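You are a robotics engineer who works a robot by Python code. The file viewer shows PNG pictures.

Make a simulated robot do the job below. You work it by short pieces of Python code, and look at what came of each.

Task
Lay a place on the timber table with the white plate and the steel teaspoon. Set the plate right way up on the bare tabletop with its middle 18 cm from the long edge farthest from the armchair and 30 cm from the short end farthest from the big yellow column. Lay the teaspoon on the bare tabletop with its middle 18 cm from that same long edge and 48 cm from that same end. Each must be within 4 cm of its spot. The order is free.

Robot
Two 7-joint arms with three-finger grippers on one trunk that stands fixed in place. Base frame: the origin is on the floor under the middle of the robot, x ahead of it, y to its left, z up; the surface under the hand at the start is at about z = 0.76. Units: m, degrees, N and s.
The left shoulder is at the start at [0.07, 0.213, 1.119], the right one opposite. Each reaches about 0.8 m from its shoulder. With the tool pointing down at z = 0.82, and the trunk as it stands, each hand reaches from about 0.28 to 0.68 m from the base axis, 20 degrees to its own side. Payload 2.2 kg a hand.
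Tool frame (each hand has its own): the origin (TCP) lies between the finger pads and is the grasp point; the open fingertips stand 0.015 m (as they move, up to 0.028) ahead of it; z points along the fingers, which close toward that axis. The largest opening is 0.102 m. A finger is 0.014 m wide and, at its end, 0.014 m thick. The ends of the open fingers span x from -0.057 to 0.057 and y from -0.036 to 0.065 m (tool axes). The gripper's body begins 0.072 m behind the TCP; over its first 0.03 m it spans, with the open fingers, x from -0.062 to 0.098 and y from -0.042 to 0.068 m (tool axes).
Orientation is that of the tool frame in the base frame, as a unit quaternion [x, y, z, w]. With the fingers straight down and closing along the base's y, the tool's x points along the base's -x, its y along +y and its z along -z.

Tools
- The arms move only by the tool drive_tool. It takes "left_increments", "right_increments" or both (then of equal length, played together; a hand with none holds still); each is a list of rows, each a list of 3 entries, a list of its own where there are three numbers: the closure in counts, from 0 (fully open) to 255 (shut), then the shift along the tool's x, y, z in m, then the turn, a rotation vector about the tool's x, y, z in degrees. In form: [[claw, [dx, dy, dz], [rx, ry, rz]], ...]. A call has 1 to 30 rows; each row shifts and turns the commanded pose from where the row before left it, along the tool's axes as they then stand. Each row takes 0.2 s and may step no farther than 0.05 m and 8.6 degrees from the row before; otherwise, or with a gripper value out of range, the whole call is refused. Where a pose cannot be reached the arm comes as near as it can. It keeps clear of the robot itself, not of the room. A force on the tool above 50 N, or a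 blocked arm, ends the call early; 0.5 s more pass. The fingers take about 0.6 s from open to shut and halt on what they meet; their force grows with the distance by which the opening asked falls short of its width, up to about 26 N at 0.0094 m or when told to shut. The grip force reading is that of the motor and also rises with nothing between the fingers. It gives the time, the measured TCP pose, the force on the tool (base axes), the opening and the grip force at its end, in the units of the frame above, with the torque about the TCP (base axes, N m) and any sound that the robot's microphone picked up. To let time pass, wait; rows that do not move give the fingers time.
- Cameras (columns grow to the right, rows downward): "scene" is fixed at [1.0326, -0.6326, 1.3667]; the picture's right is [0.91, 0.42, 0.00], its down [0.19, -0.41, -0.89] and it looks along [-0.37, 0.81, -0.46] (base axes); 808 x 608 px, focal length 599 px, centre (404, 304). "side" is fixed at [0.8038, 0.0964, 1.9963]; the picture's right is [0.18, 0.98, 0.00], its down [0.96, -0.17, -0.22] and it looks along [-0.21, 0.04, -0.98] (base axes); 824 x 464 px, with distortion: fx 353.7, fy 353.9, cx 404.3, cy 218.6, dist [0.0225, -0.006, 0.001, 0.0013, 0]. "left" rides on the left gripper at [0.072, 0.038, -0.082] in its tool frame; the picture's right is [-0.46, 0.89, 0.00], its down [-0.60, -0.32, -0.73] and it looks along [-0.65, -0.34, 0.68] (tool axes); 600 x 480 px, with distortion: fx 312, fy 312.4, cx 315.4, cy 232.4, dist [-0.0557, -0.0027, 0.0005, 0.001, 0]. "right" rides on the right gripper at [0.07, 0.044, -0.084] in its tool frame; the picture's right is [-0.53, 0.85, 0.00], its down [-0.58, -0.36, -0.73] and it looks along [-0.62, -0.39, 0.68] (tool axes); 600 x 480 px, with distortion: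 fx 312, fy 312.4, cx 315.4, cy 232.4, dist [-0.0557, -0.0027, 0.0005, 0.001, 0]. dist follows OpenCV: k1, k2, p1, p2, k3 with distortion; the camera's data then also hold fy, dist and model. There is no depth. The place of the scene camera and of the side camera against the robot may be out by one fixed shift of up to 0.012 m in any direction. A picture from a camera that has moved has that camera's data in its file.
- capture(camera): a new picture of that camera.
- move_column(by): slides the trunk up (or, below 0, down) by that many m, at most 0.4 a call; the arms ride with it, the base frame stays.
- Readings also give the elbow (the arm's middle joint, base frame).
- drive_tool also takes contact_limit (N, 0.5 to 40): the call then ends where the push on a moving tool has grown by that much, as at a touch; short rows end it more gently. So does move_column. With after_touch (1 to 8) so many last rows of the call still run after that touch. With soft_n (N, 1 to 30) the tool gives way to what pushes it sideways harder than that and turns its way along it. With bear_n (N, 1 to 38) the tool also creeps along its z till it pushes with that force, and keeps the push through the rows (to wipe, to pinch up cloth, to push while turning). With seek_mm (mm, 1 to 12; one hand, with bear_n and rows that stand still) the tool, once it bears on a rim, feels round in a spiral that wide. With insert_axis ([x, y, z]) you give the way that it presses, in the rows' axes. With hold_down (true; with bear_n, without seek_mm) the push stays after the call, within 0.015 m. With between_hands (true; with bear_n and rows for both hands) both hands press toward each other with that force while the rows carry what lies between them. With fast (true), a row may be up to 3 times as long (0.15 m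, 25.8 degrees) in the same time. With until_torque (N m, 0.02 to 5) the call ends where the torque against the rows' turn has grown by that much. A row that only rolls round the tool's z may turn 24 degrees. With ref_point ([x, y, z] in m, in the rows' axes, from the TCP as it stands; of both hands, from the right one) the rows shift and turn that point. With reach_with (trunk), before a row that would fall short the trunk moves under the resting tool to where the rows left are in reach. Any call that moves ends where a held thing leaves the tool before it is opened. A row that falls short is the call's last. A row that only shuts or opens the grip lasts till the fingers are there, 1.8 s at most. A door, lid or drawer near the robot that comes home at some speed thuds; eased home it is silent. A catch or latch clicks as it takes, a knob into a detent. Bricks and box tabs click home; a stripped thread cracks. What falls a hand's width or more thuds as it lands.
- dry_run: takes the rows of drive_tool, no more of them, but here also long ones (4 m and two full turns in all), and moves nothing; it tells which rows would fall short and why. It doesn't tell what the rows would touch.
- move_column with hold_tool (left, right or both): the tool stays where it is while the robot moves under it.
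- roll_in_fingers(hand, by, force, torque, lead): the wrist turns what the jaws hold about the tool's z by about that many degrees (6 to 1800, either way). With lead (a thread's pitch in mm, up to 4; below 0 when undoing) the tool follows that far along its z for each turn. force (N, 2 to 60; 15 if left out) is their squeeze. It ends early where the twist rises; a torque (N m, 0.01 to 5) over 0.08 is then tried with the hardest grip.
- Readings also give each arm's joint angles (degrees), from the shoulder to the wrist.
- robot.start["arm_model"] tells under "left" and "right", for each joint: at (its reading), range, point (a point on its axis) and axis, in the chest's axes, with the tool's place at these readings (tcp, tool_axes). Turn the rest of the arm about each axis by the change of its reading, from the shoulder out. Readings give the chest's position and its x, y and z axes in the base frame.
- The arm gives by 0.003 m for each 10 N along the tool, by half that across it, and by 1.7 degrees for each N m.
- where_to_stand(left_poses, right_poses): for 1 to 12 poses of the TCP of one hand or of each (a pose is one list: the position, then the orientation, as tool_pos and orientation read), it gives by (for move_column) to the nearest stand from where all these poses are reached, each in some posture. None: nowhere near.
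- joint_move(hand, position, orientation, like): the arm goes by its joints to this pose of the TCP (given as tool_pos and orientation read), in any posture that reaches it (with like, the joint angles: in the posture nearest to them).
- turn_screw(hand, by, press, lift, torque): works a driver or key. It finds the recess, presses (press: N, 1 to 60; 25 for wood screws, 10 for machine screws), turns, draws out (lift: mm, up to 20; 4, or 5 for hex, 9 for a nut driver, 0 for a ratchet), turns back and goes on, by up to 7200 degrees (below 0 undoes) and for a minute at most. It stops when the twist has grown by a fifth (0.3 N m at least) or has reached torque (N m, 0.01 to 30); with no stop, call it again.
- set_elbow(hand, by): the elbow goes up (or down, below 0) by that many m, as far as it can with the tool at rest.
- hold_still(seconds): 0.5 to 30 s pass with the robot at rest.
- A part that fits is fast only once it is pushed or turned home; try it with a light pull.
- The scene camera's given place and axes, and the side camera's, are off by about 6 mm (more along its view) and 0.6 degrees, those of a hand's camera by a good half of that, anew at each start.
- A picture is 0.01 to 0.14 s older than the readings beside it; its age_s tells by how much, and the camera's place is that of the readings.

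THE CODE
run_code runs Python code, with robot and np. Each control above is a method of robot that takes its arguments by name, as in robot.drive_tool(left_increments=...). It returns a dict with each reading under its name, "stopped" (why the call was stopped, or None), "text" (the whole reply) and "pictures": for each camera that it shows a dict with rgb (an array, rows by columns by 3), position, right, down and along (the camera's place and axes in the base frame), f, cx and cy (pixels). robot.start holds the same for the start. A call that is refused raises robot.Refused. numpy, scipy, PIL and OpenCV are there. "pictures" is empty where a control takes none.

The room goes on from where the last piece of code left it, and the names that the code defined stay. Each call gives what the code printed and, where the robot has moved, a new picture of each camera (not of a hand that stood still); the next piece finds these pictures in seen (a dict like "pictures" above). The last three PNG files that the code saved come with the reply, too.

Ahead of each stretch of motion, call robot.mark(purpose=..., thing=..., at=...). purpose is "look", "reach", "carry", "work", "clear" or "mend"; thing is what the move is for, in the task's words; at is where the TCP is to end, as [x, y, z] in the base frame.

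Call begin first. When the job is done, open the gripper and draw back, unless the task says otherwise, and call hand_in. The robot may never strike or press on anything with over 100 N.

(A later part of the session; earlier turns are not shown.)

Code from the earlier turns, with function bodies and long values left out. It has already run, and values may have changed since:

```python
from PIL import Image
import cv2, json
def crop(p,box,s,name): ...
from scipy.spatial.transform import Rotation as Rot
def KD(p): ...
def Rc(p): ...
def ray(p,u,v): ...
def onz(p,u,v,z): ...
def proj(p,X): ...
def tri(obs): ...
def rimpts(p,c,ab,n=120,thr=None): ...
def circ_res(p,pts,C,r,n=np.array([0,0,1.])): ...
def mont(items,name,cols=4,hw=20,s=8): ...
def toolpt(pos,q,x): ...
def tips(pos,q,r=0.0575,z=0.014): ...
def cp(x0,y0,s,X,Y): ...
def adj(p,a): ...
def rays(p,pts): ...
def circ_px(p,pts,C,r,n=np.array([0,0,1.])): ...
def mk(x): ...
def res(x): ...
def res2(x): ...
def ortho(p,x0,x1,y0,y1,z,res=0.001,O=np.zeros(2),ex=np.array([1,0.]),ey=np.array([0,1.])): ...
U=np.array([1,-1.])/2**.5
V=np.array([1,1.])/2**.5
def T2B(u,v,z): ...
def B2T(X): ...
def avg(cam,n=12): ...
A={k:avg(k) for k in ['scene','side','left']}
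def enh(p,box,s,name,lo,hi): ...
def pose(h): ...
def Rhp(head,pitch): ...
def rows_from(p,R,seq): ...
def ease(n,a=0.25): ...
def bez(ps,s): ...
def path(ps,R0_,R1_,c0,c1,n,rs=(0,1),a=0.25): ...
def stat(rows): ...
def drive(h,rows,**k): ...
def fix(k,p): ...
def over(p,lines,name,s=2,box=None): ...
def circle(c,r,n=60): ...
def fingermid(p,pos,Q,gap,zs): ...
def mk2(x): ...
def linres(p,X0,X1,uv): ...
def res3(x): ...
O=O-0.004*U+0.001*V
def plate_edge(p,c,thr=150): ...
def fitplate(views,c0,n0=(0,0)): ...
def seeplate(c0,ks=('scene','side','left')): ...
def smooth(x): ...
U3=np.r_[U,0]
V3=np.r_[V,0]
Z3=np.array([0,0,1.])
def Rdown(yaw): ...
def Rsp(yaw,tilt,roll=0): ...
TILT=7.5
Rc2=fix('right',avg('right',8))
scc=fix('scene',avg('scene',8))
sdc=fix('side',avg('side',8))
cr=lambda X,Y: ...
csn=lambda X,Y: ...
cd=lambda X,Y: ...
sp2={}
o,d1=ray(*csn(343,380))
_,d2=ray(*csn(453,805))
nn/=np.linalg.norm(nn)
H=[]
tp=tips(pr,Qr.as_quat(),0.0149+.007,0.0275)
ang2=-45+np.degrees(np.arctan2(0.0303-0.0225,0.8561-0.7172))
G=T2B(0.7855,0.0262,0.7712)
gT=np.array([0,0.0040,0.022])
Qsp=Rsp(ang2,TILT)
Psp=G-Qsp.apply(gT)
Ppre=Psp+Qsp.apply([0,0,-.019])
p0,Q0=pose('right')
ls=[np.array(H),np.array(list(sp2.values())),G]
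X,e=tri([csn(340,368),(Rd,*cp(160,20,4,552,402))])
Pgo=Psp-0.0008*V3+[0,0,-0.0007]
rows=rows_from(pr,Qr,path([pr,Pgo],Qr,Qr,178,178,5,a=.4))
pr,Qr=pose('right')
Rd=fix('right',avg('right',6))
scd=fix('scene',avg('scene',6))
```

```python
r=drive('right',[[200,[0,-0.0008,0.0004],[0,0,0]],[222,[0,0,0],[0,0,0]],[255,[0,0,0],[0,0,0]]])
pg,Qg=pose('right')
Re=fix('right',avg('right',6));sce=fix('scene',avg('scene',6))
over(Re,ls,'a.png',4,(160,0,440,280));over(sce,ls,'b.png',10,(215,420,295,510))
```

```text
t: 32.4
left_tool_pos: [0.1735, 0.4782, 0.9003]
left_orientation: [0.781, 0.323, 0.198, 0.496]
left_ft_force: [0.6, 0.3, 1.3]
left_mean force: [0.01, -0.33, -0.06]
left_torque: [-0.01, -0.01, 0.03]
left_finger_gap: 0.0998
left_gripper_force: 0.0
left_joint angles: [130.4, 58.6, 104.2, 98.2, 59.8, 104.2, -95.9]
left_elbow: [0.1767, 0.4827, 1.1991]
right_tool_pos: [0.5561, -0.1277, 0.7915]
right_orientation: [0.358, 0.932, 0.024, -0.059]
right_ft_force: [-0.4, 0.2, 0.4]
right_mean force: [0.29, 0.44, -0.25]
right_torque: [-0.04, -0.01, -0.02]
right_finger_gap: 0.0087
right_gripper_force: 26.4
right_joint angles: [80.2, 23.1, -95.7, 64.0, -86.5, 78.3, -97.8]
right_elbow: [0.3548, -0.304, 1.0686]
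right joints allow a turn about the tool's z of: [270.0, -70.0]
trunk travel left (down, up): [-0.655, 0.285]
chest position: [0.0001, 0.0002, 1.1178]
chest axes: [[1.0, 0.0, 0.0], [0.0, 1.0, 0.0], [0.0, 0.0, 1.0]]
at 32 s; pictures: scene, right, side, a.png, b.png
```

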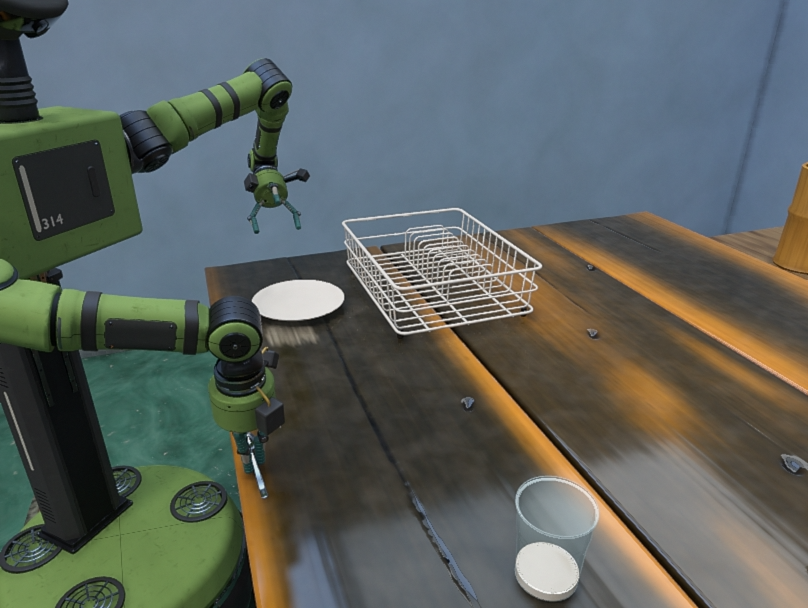

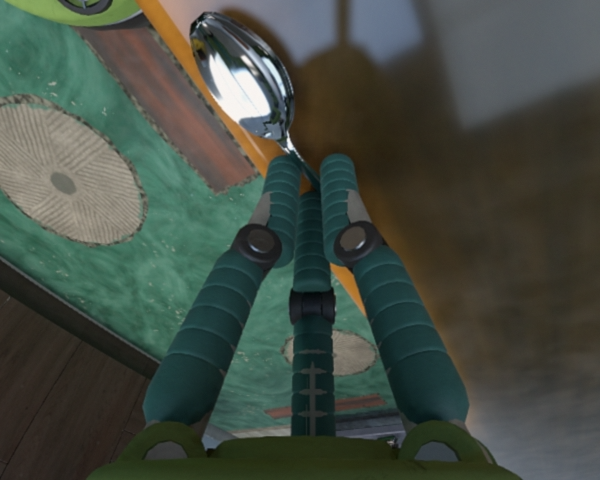

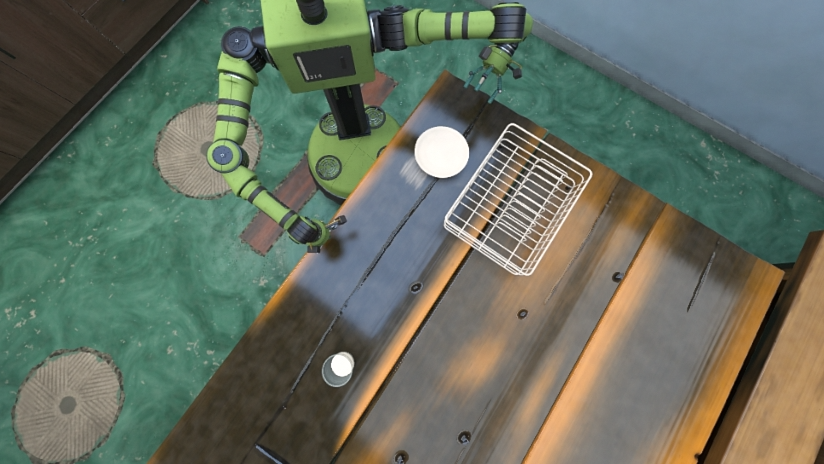

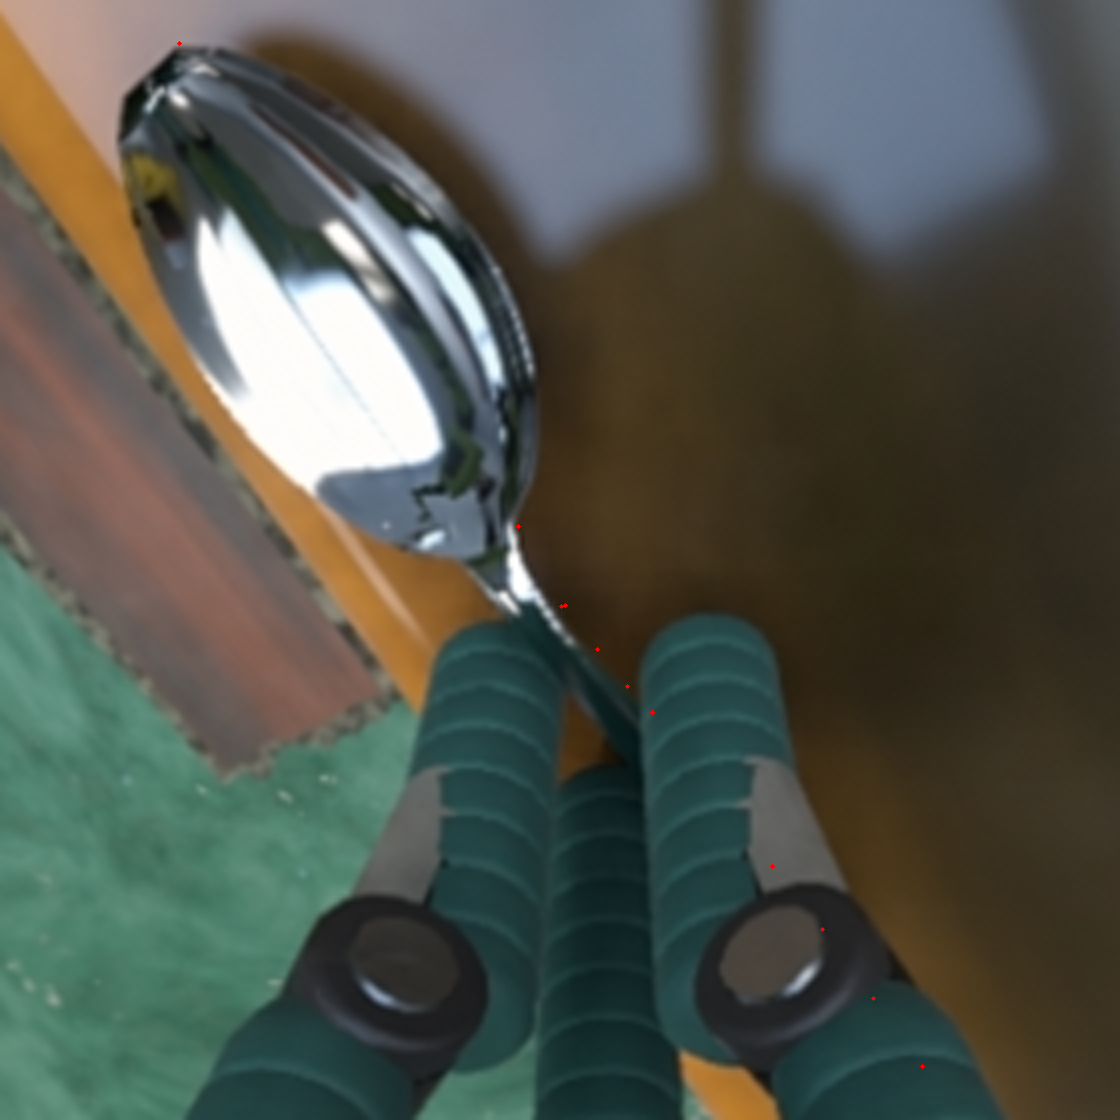

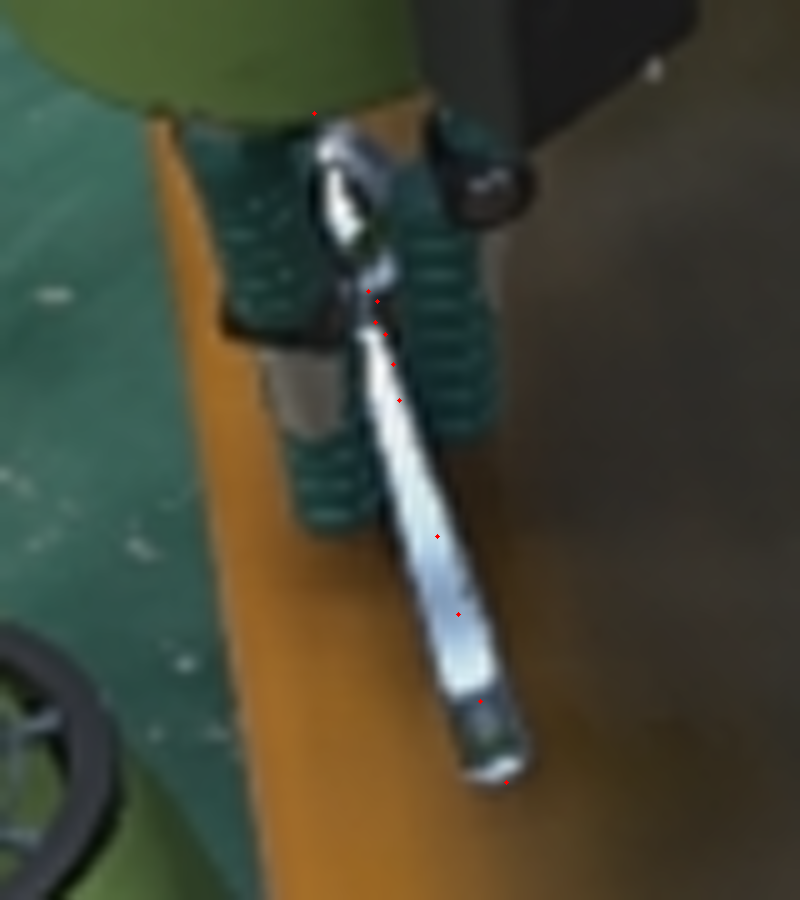

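```python
mT=np.array([-0.0016,0.003,0.023])
Qt=Rot.from_euler('z',-135-ang2,degrees=True)*Qg
Pt=T2B(.48,.18,0)-Qt.apply(mT);Pt[2]=pg[2]
robot.mark(purpose="carry",thing="steel teaspoon",at=[float(a) for a in Pt])
seq=path([pg,pg+0.04*Z3+0.01*V3,pg+0.045*Z3+0.09*V3-0.06*U3,Pt+0.045*Z3+0.09*U3-0.01*V3,Pt+0.04*Z3,Pt+0.008*Z3],Qg,Qt,255,255,22,rs=(0.1,0.92))
rows=rows_from(pg,Qg,seq);stat(rows)
t=robot.dry_run(right_increments=rows_from(pg,Qg,seq+[(255,Pt,Qt)]))['text'];print(t)
if 'every row' in t: r=drive('right',rows)
pr,Qr=pose('right');print(Pt,B2T(pr+Qr.apply(mT)),(Qt.inv()*Qr).as_rotvec(degrees=True))
crop(avg('right',4),(160,0,440,280),4,'a.png');crop(avg('scene',4),(250,290,380,390),9,'b.png')
```

```text
22 rows, max step 0.0325 6.89
every row is in reach
t: 37.0
left_tool_pos: [0.1735, 0.4782, 0.9003]
left_orientation: [0.781, 0.323, 0.198, 0.496]
left_ft_force: [-0.2, -0.3, -0.5]
left_torque: [0.01, 0.01, -0.02]
left_finger_gap: 0.0998
left_gripper_force: 0.1
left_joint angles: [130.4, 58.8, 104.4, 98.1, 59.8, 104.1, -95.9]
left_elbow: [0.1746, 0.4831, 1.198]
right_tool_pos: [0.4473, 0.2044, 0.8001]
right_orientation: [0.923, 0.38, 0.058, -0.023]
right_ft_force: [0.5, 0.5, -0.2]
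right_torque: [0.0, -0.02, 0.03]
right_finger_gap: 0.0087
right_gripper_force: 26.0
right_joint angles: [80.6, -22.8, -101.9, 51.7, -95.7, 72.1, 31.7]
right_elbow: [0.3328, -0.0717, 1.0701]
right joints allow a turn about the tool's z of: [140.0, -200.0]
trunk travel left (down, up): [-0.655, 0.285]
chest position: [-0.0, -0.0009, 1.1196]
chest axes: [[1.0, 0.0, 0.0], [0.0, 1.0, 0.0], [0.0, 0.0, 1.0]]
[0.4473 0.2039 0.7915] [0.4796 0.1802 0.7771] [ 0.049  -0.1463  0.0092]
at 37 s; pictures: scene, right, side, a.png, b.png
```

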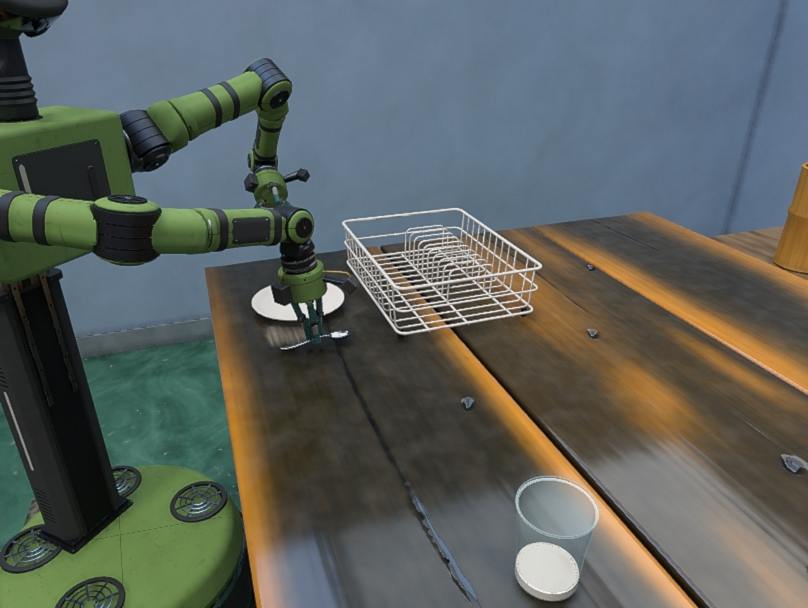

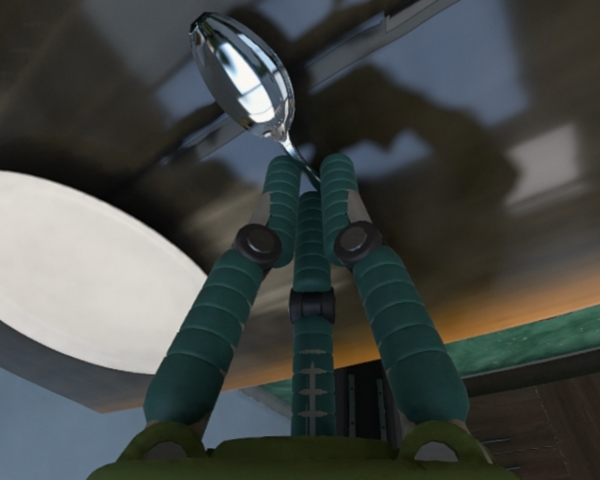

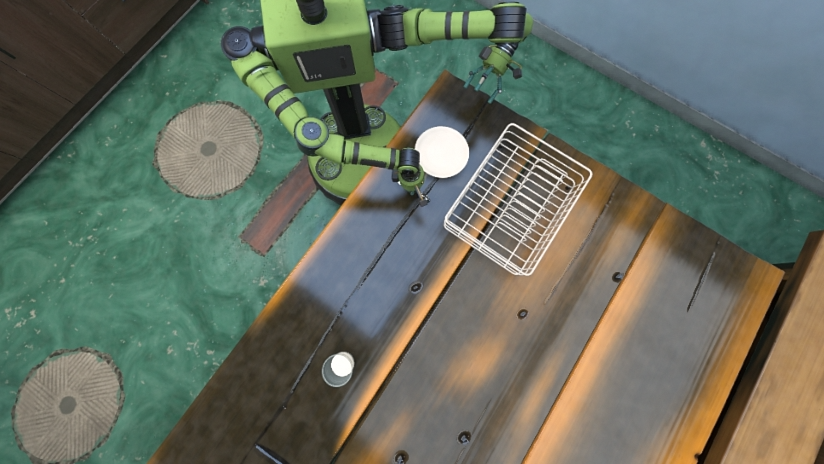

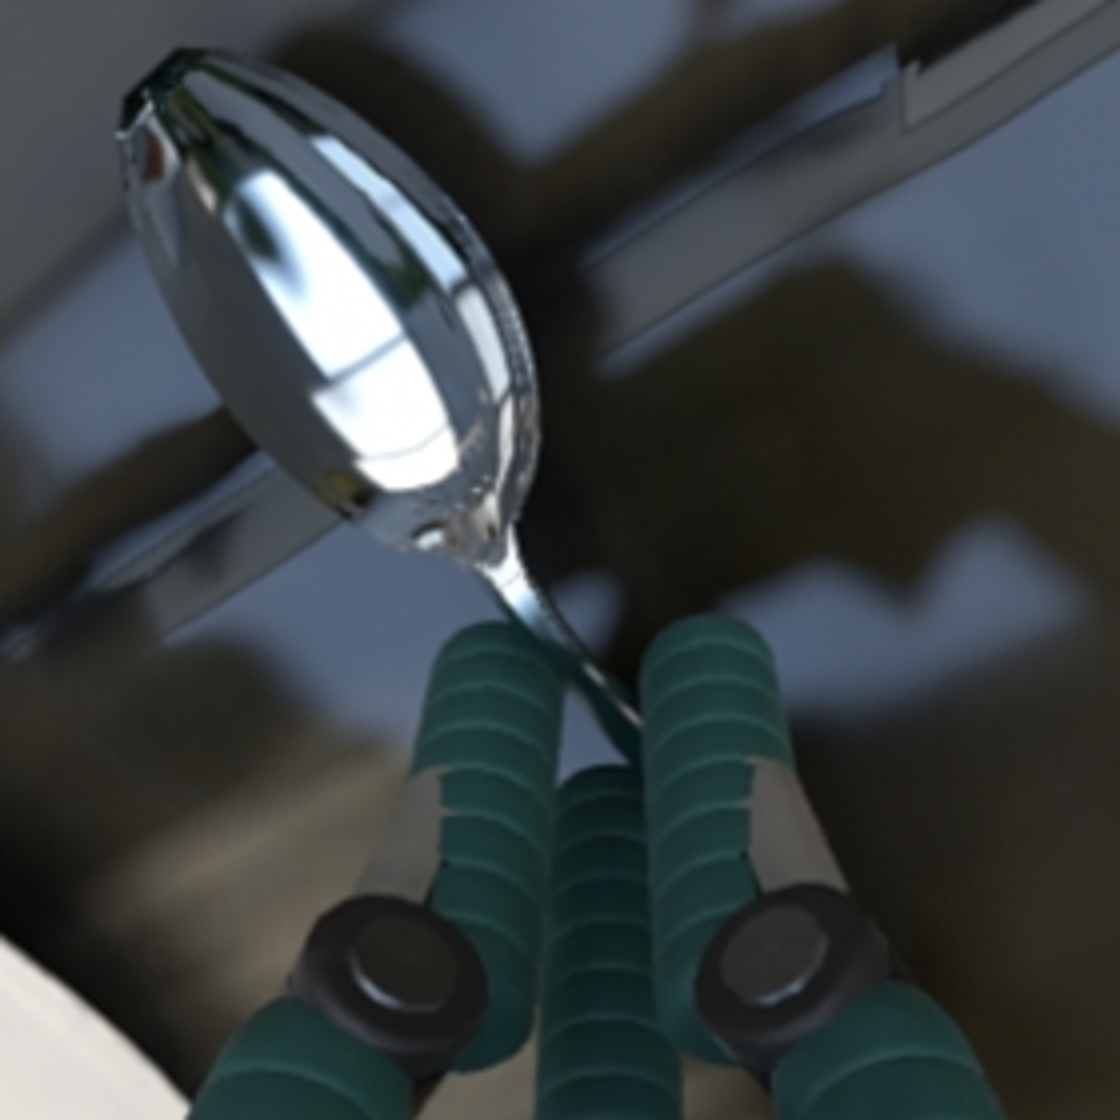

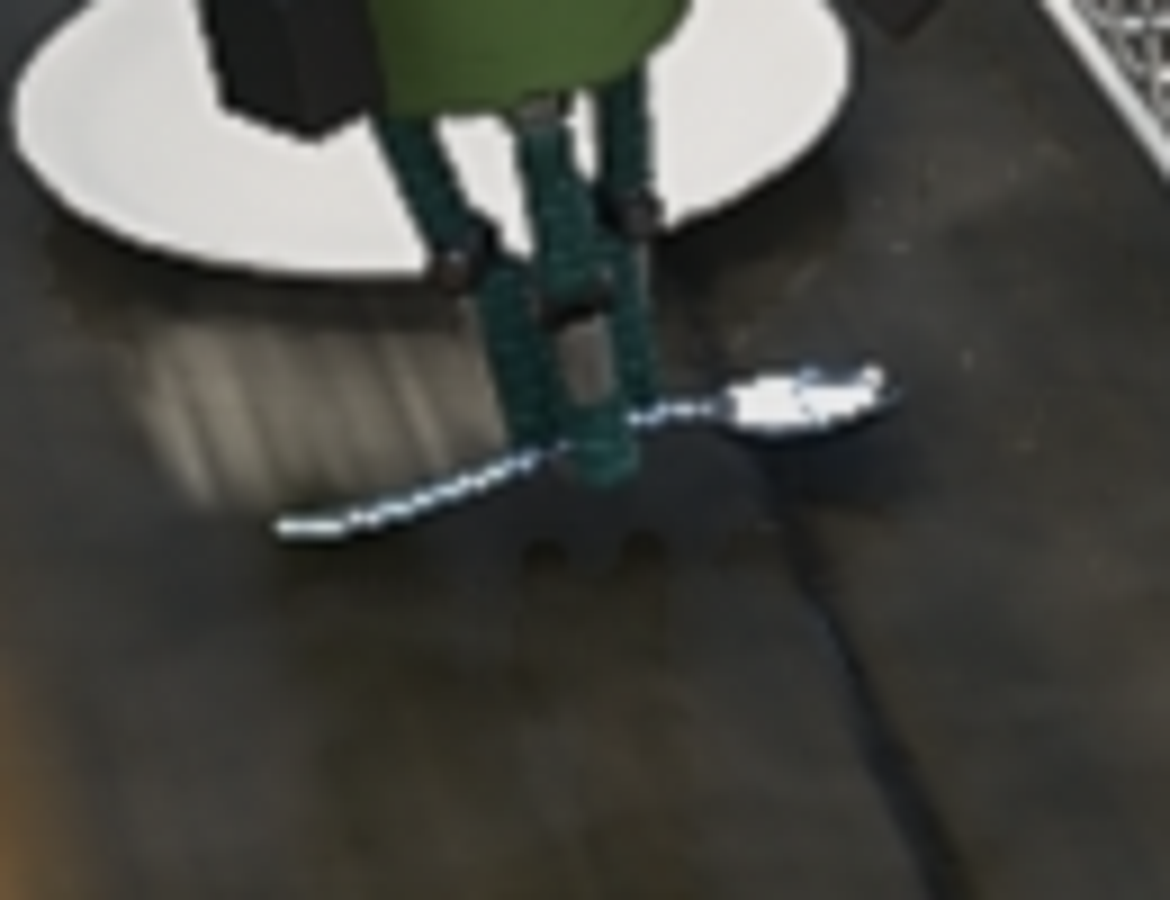

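```python
dz=np.cumsum([.0025,.0025,.0015,.001,.001,.001])
r=drive('right',rows_from(pr,Qr,[(255,pr-d*Z3,Qr) for d in dz]),contact_limit=2.5)
```

```text
t: 38.9
left_tool_pos: [0.1734, 0.4782, 0.9003]
left_orientation: [0.781, 0.323, 0.198, 0.496]
left_ft_force: [0.4, -0.7, 0.3]
left_torque: [0.0, 0.04, 0.04]
left_finger_gap: 0.0998
left_gripper_force: 0.1
left_joint angles: [130.4, 58.8, 104.4, 98.1, 59.8, 104.1, -95.9]
left_elbow: [0.1746, 0.4831, 1.198]
right_tool_pos: [0.4489, 0.2048, 0.7925]
right_orientation: [0.922, 0.381, 0.058, -0.023]
right_ft_force: [-0.1, -0.2, 0.4]
right_torque: [0.04, -0.05, 0.02]
right_finger_gap: 0.0087
right_gripper_force: 26.0
right_joint angles: [79.6, -23.1, -102.4, 50.7, -96.1, 71.4, 31.3]
right_elbow: [0.3306, -0.0673, 1.0666]
right joints allow a turn about the tool's z of: [140.0, -200.0]
trunk travel left (down, up): [-0.656, 0.284]
chest position: [-0.0001, -0.0009, 1.1195]
chest axes: [[1.0, 0.0, 0.0001], [0.0, 1.0, 0.0], [-0.0001, 0.0, 1.0]]
stopped in row 6 (right hand): the force on the tool changed by as much as was asked; the commanded pose now lies on the row's line, as far along as the tool got
at 39 s; pictures: scene, right, side
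```

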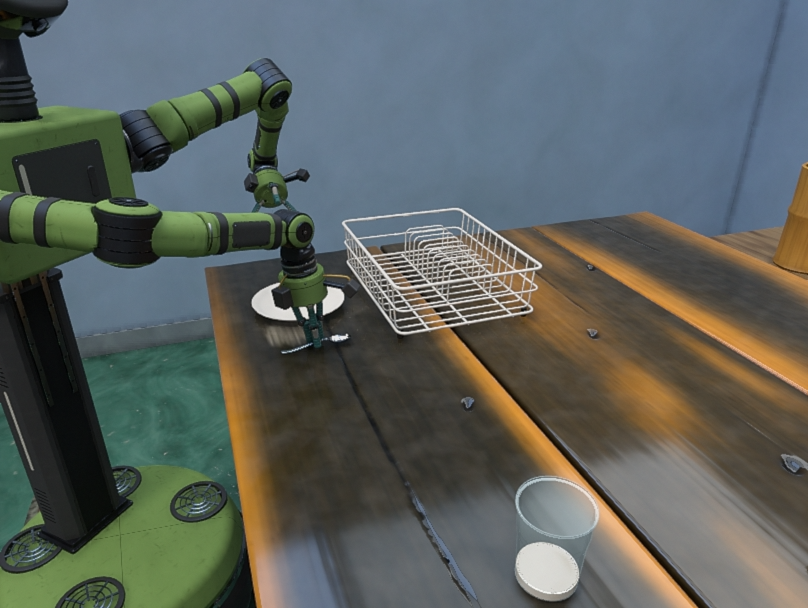

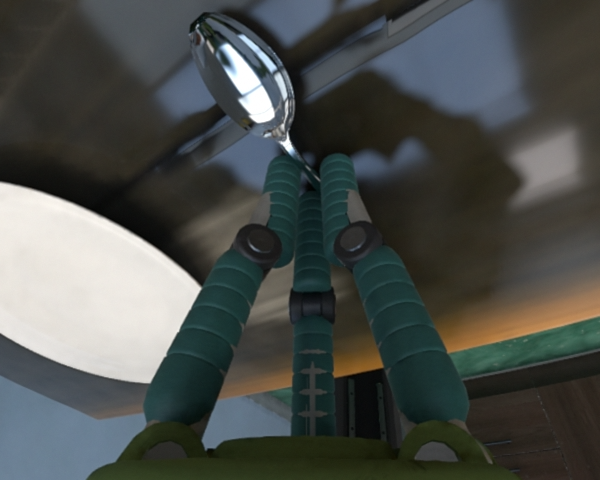

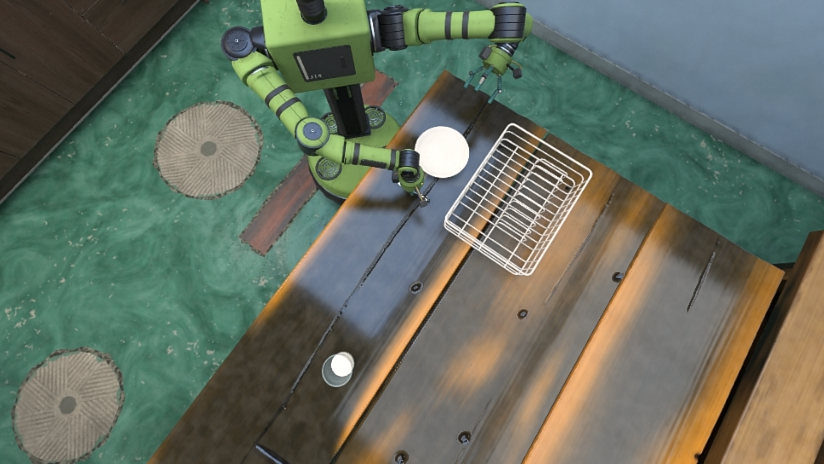

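```python
pr,Qr=pose('right')
Pend=T2B(.57,.08,.96)
robot.mark(purpose="clear",thing="steel teaspoon",at=[float(a) for a in Pend])
seq=path([pr,pr+0.10*Z3-0.008*V3,Pend],Qr,Qr,0,0,10,a=.35)
seq=[(215,pr,Qr),(184,pr,Qr)]+[(184*(1-smooth((q[2]-0.83)/0.12)),q,Q) for _,q,Q in seq]
rows=rows_from(pr,Qr,seq);stat(rows)
t=robot.dry_run(right_increments=rows)['text'];print(t)
if 'every row' in t: r=drive('right',rows)
scf=fix('scene',avg('scene',6));sdf=fix('side',avg('side',6))
c,n,e=seeplate(T2B(.3,.18,.781));print('plate',B2T(c),n,e)
for p,nm in [(sdf,'a.png'),(scf,'b.png')]:
    im=ortho(p,-0.05,0.65,-0.05,0.45,0.765,0.0006,O,U,V).copy()
    for u,v in [(0,0),(.3,0),(.48,0),(0,.18),(.3,.18),(.48,.18),(.48,.11),(.48,.25)]: cv2.drawMarker(im,(int((u+.05)/.0006),int((0.45-v)/.0006)),(255,0,0),0,14)
    Image.fromarray(im).save(nm)
for nm,b in [('glass',(500,466,610,606)),('rack',(380,264,550,340))]:
    print(nm,cv2.phaseCorrelate(A['scene']['f32'][b[1]:b[3],b[0]:b[2],1].copy(),scf['f32'][b[1]:b[3],b[0]:b[2],1].copy()))
```

```text
12 rows, max step 0.0366 0.0
every row is in reach
t: 42.2
left_tool_pos: [0.1735, 0.478, 0.9004]
left_orientation: [0.781, 0.323, 0.198, 0.496]
left_ft_force: [-0.6, 0.5, 0.1]
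left_torque: [0.02, -0.02, 0.01]
left_finger_gap: 0.0998
left_gripper_force: 0.1
left_joint angles: [130.4, 58.8, 104.4, 98.1, 59.8, 104.1, -95.9]
left_elbow: [0.1746, 0.4831, 1.198]
right_tool_pos: [0.4421, 0.0674, 0.9586]
right_orientation: [0.922, 0.381, 0.061, -0.024]
right_ft_force: [0.2, -0.3, -0.2]
right_torque: [-0.02, -0.04, -0.01]
right_finger_gap: 0.0997
right_gripper_force: 0.0
right_joint angles: [98.5, 8.0, -90.1, 92.9, -86.5, 84.9, 40.3]
right_elbow: [0.3702, -0.2283, 1.1662]
right joints allow a turn about the tool's z of: [130.0, -210.0]
trunk travel left (down, up): [-0.656, 0.284]
chest position: [-0.0, -0.0011, 1.1196]
chest axes: [[1.0, 0.0, 0.0], [0.0, 1.0, 0.0002], [0.0, -0.0002, 1.0]]
plate [0.2991 0.1808 0.7796] [-0.0002 -0.002   1.    ] 0.24111243738235175
glass ((0.003176008512944861, -0.006763254823042075), 0.9986180239322561)
rack ((0.006590731312940079, 0.08512647571962617), 0.9038260760572222)
at 42 s; pictures: scene, right, side, a.png, b.png
```

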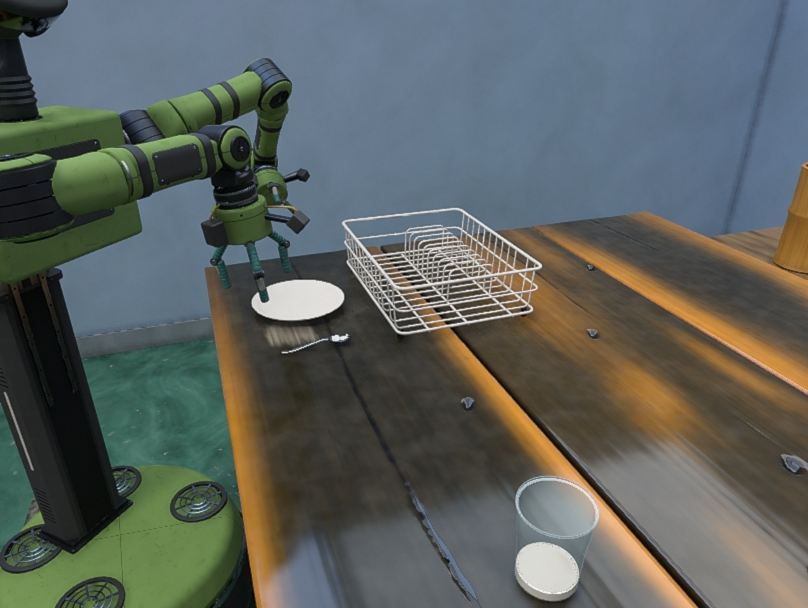

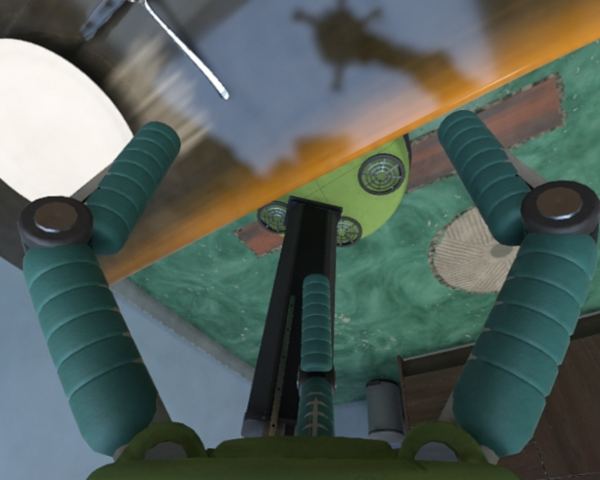

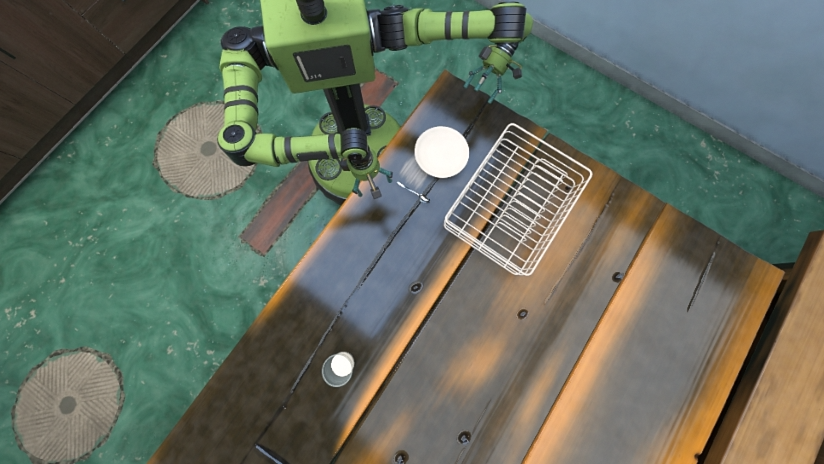

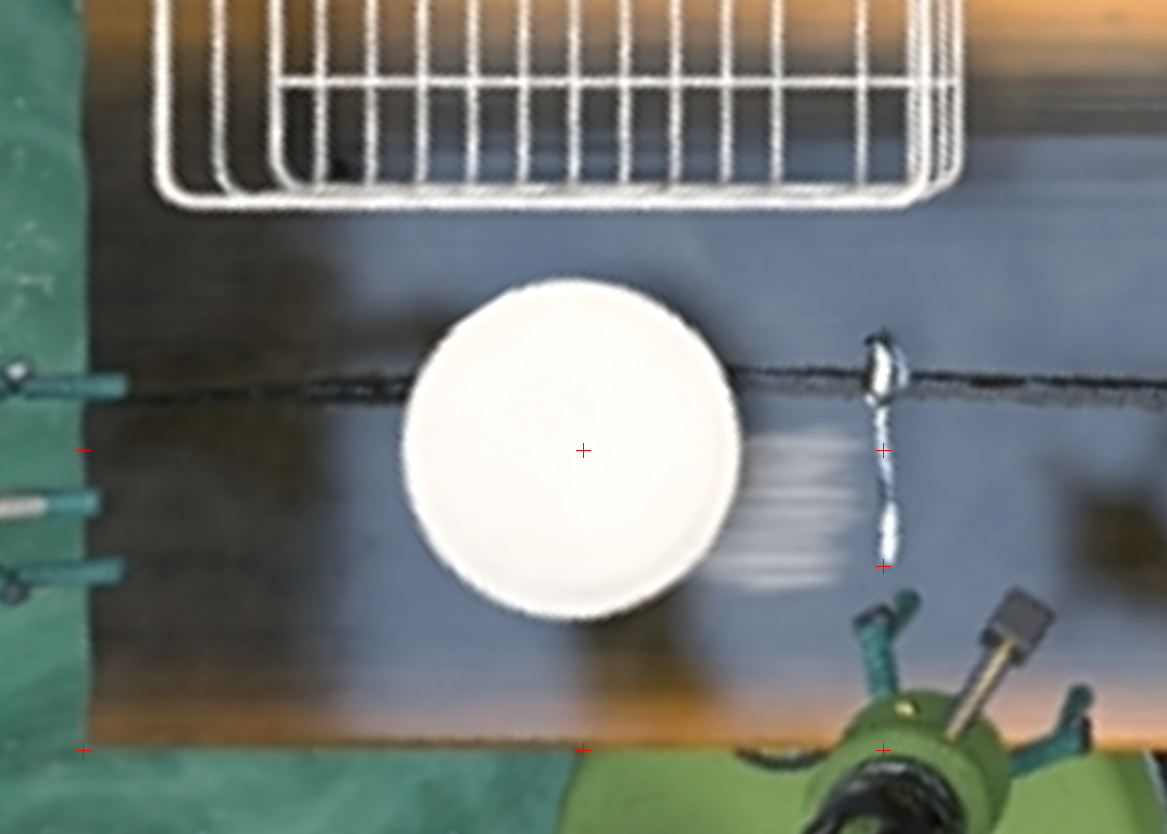

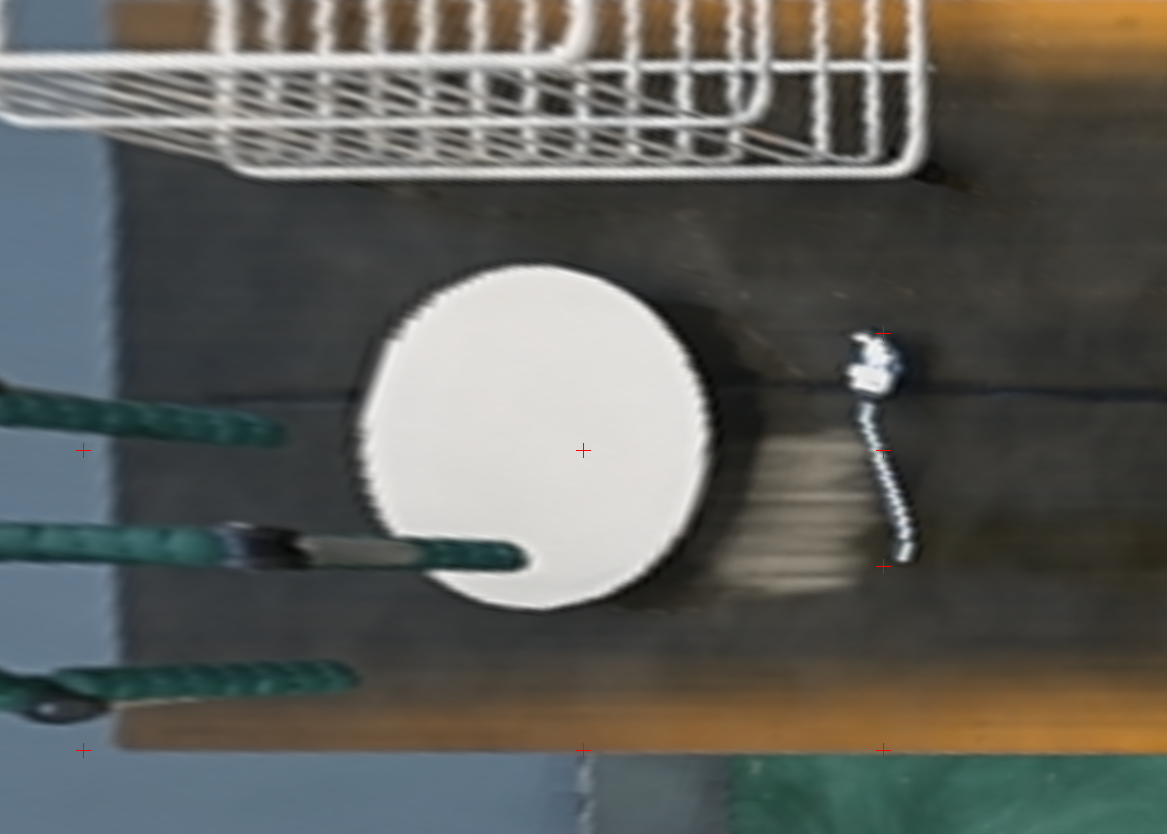

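Request:
hand_in()

```text
Handed in.
```

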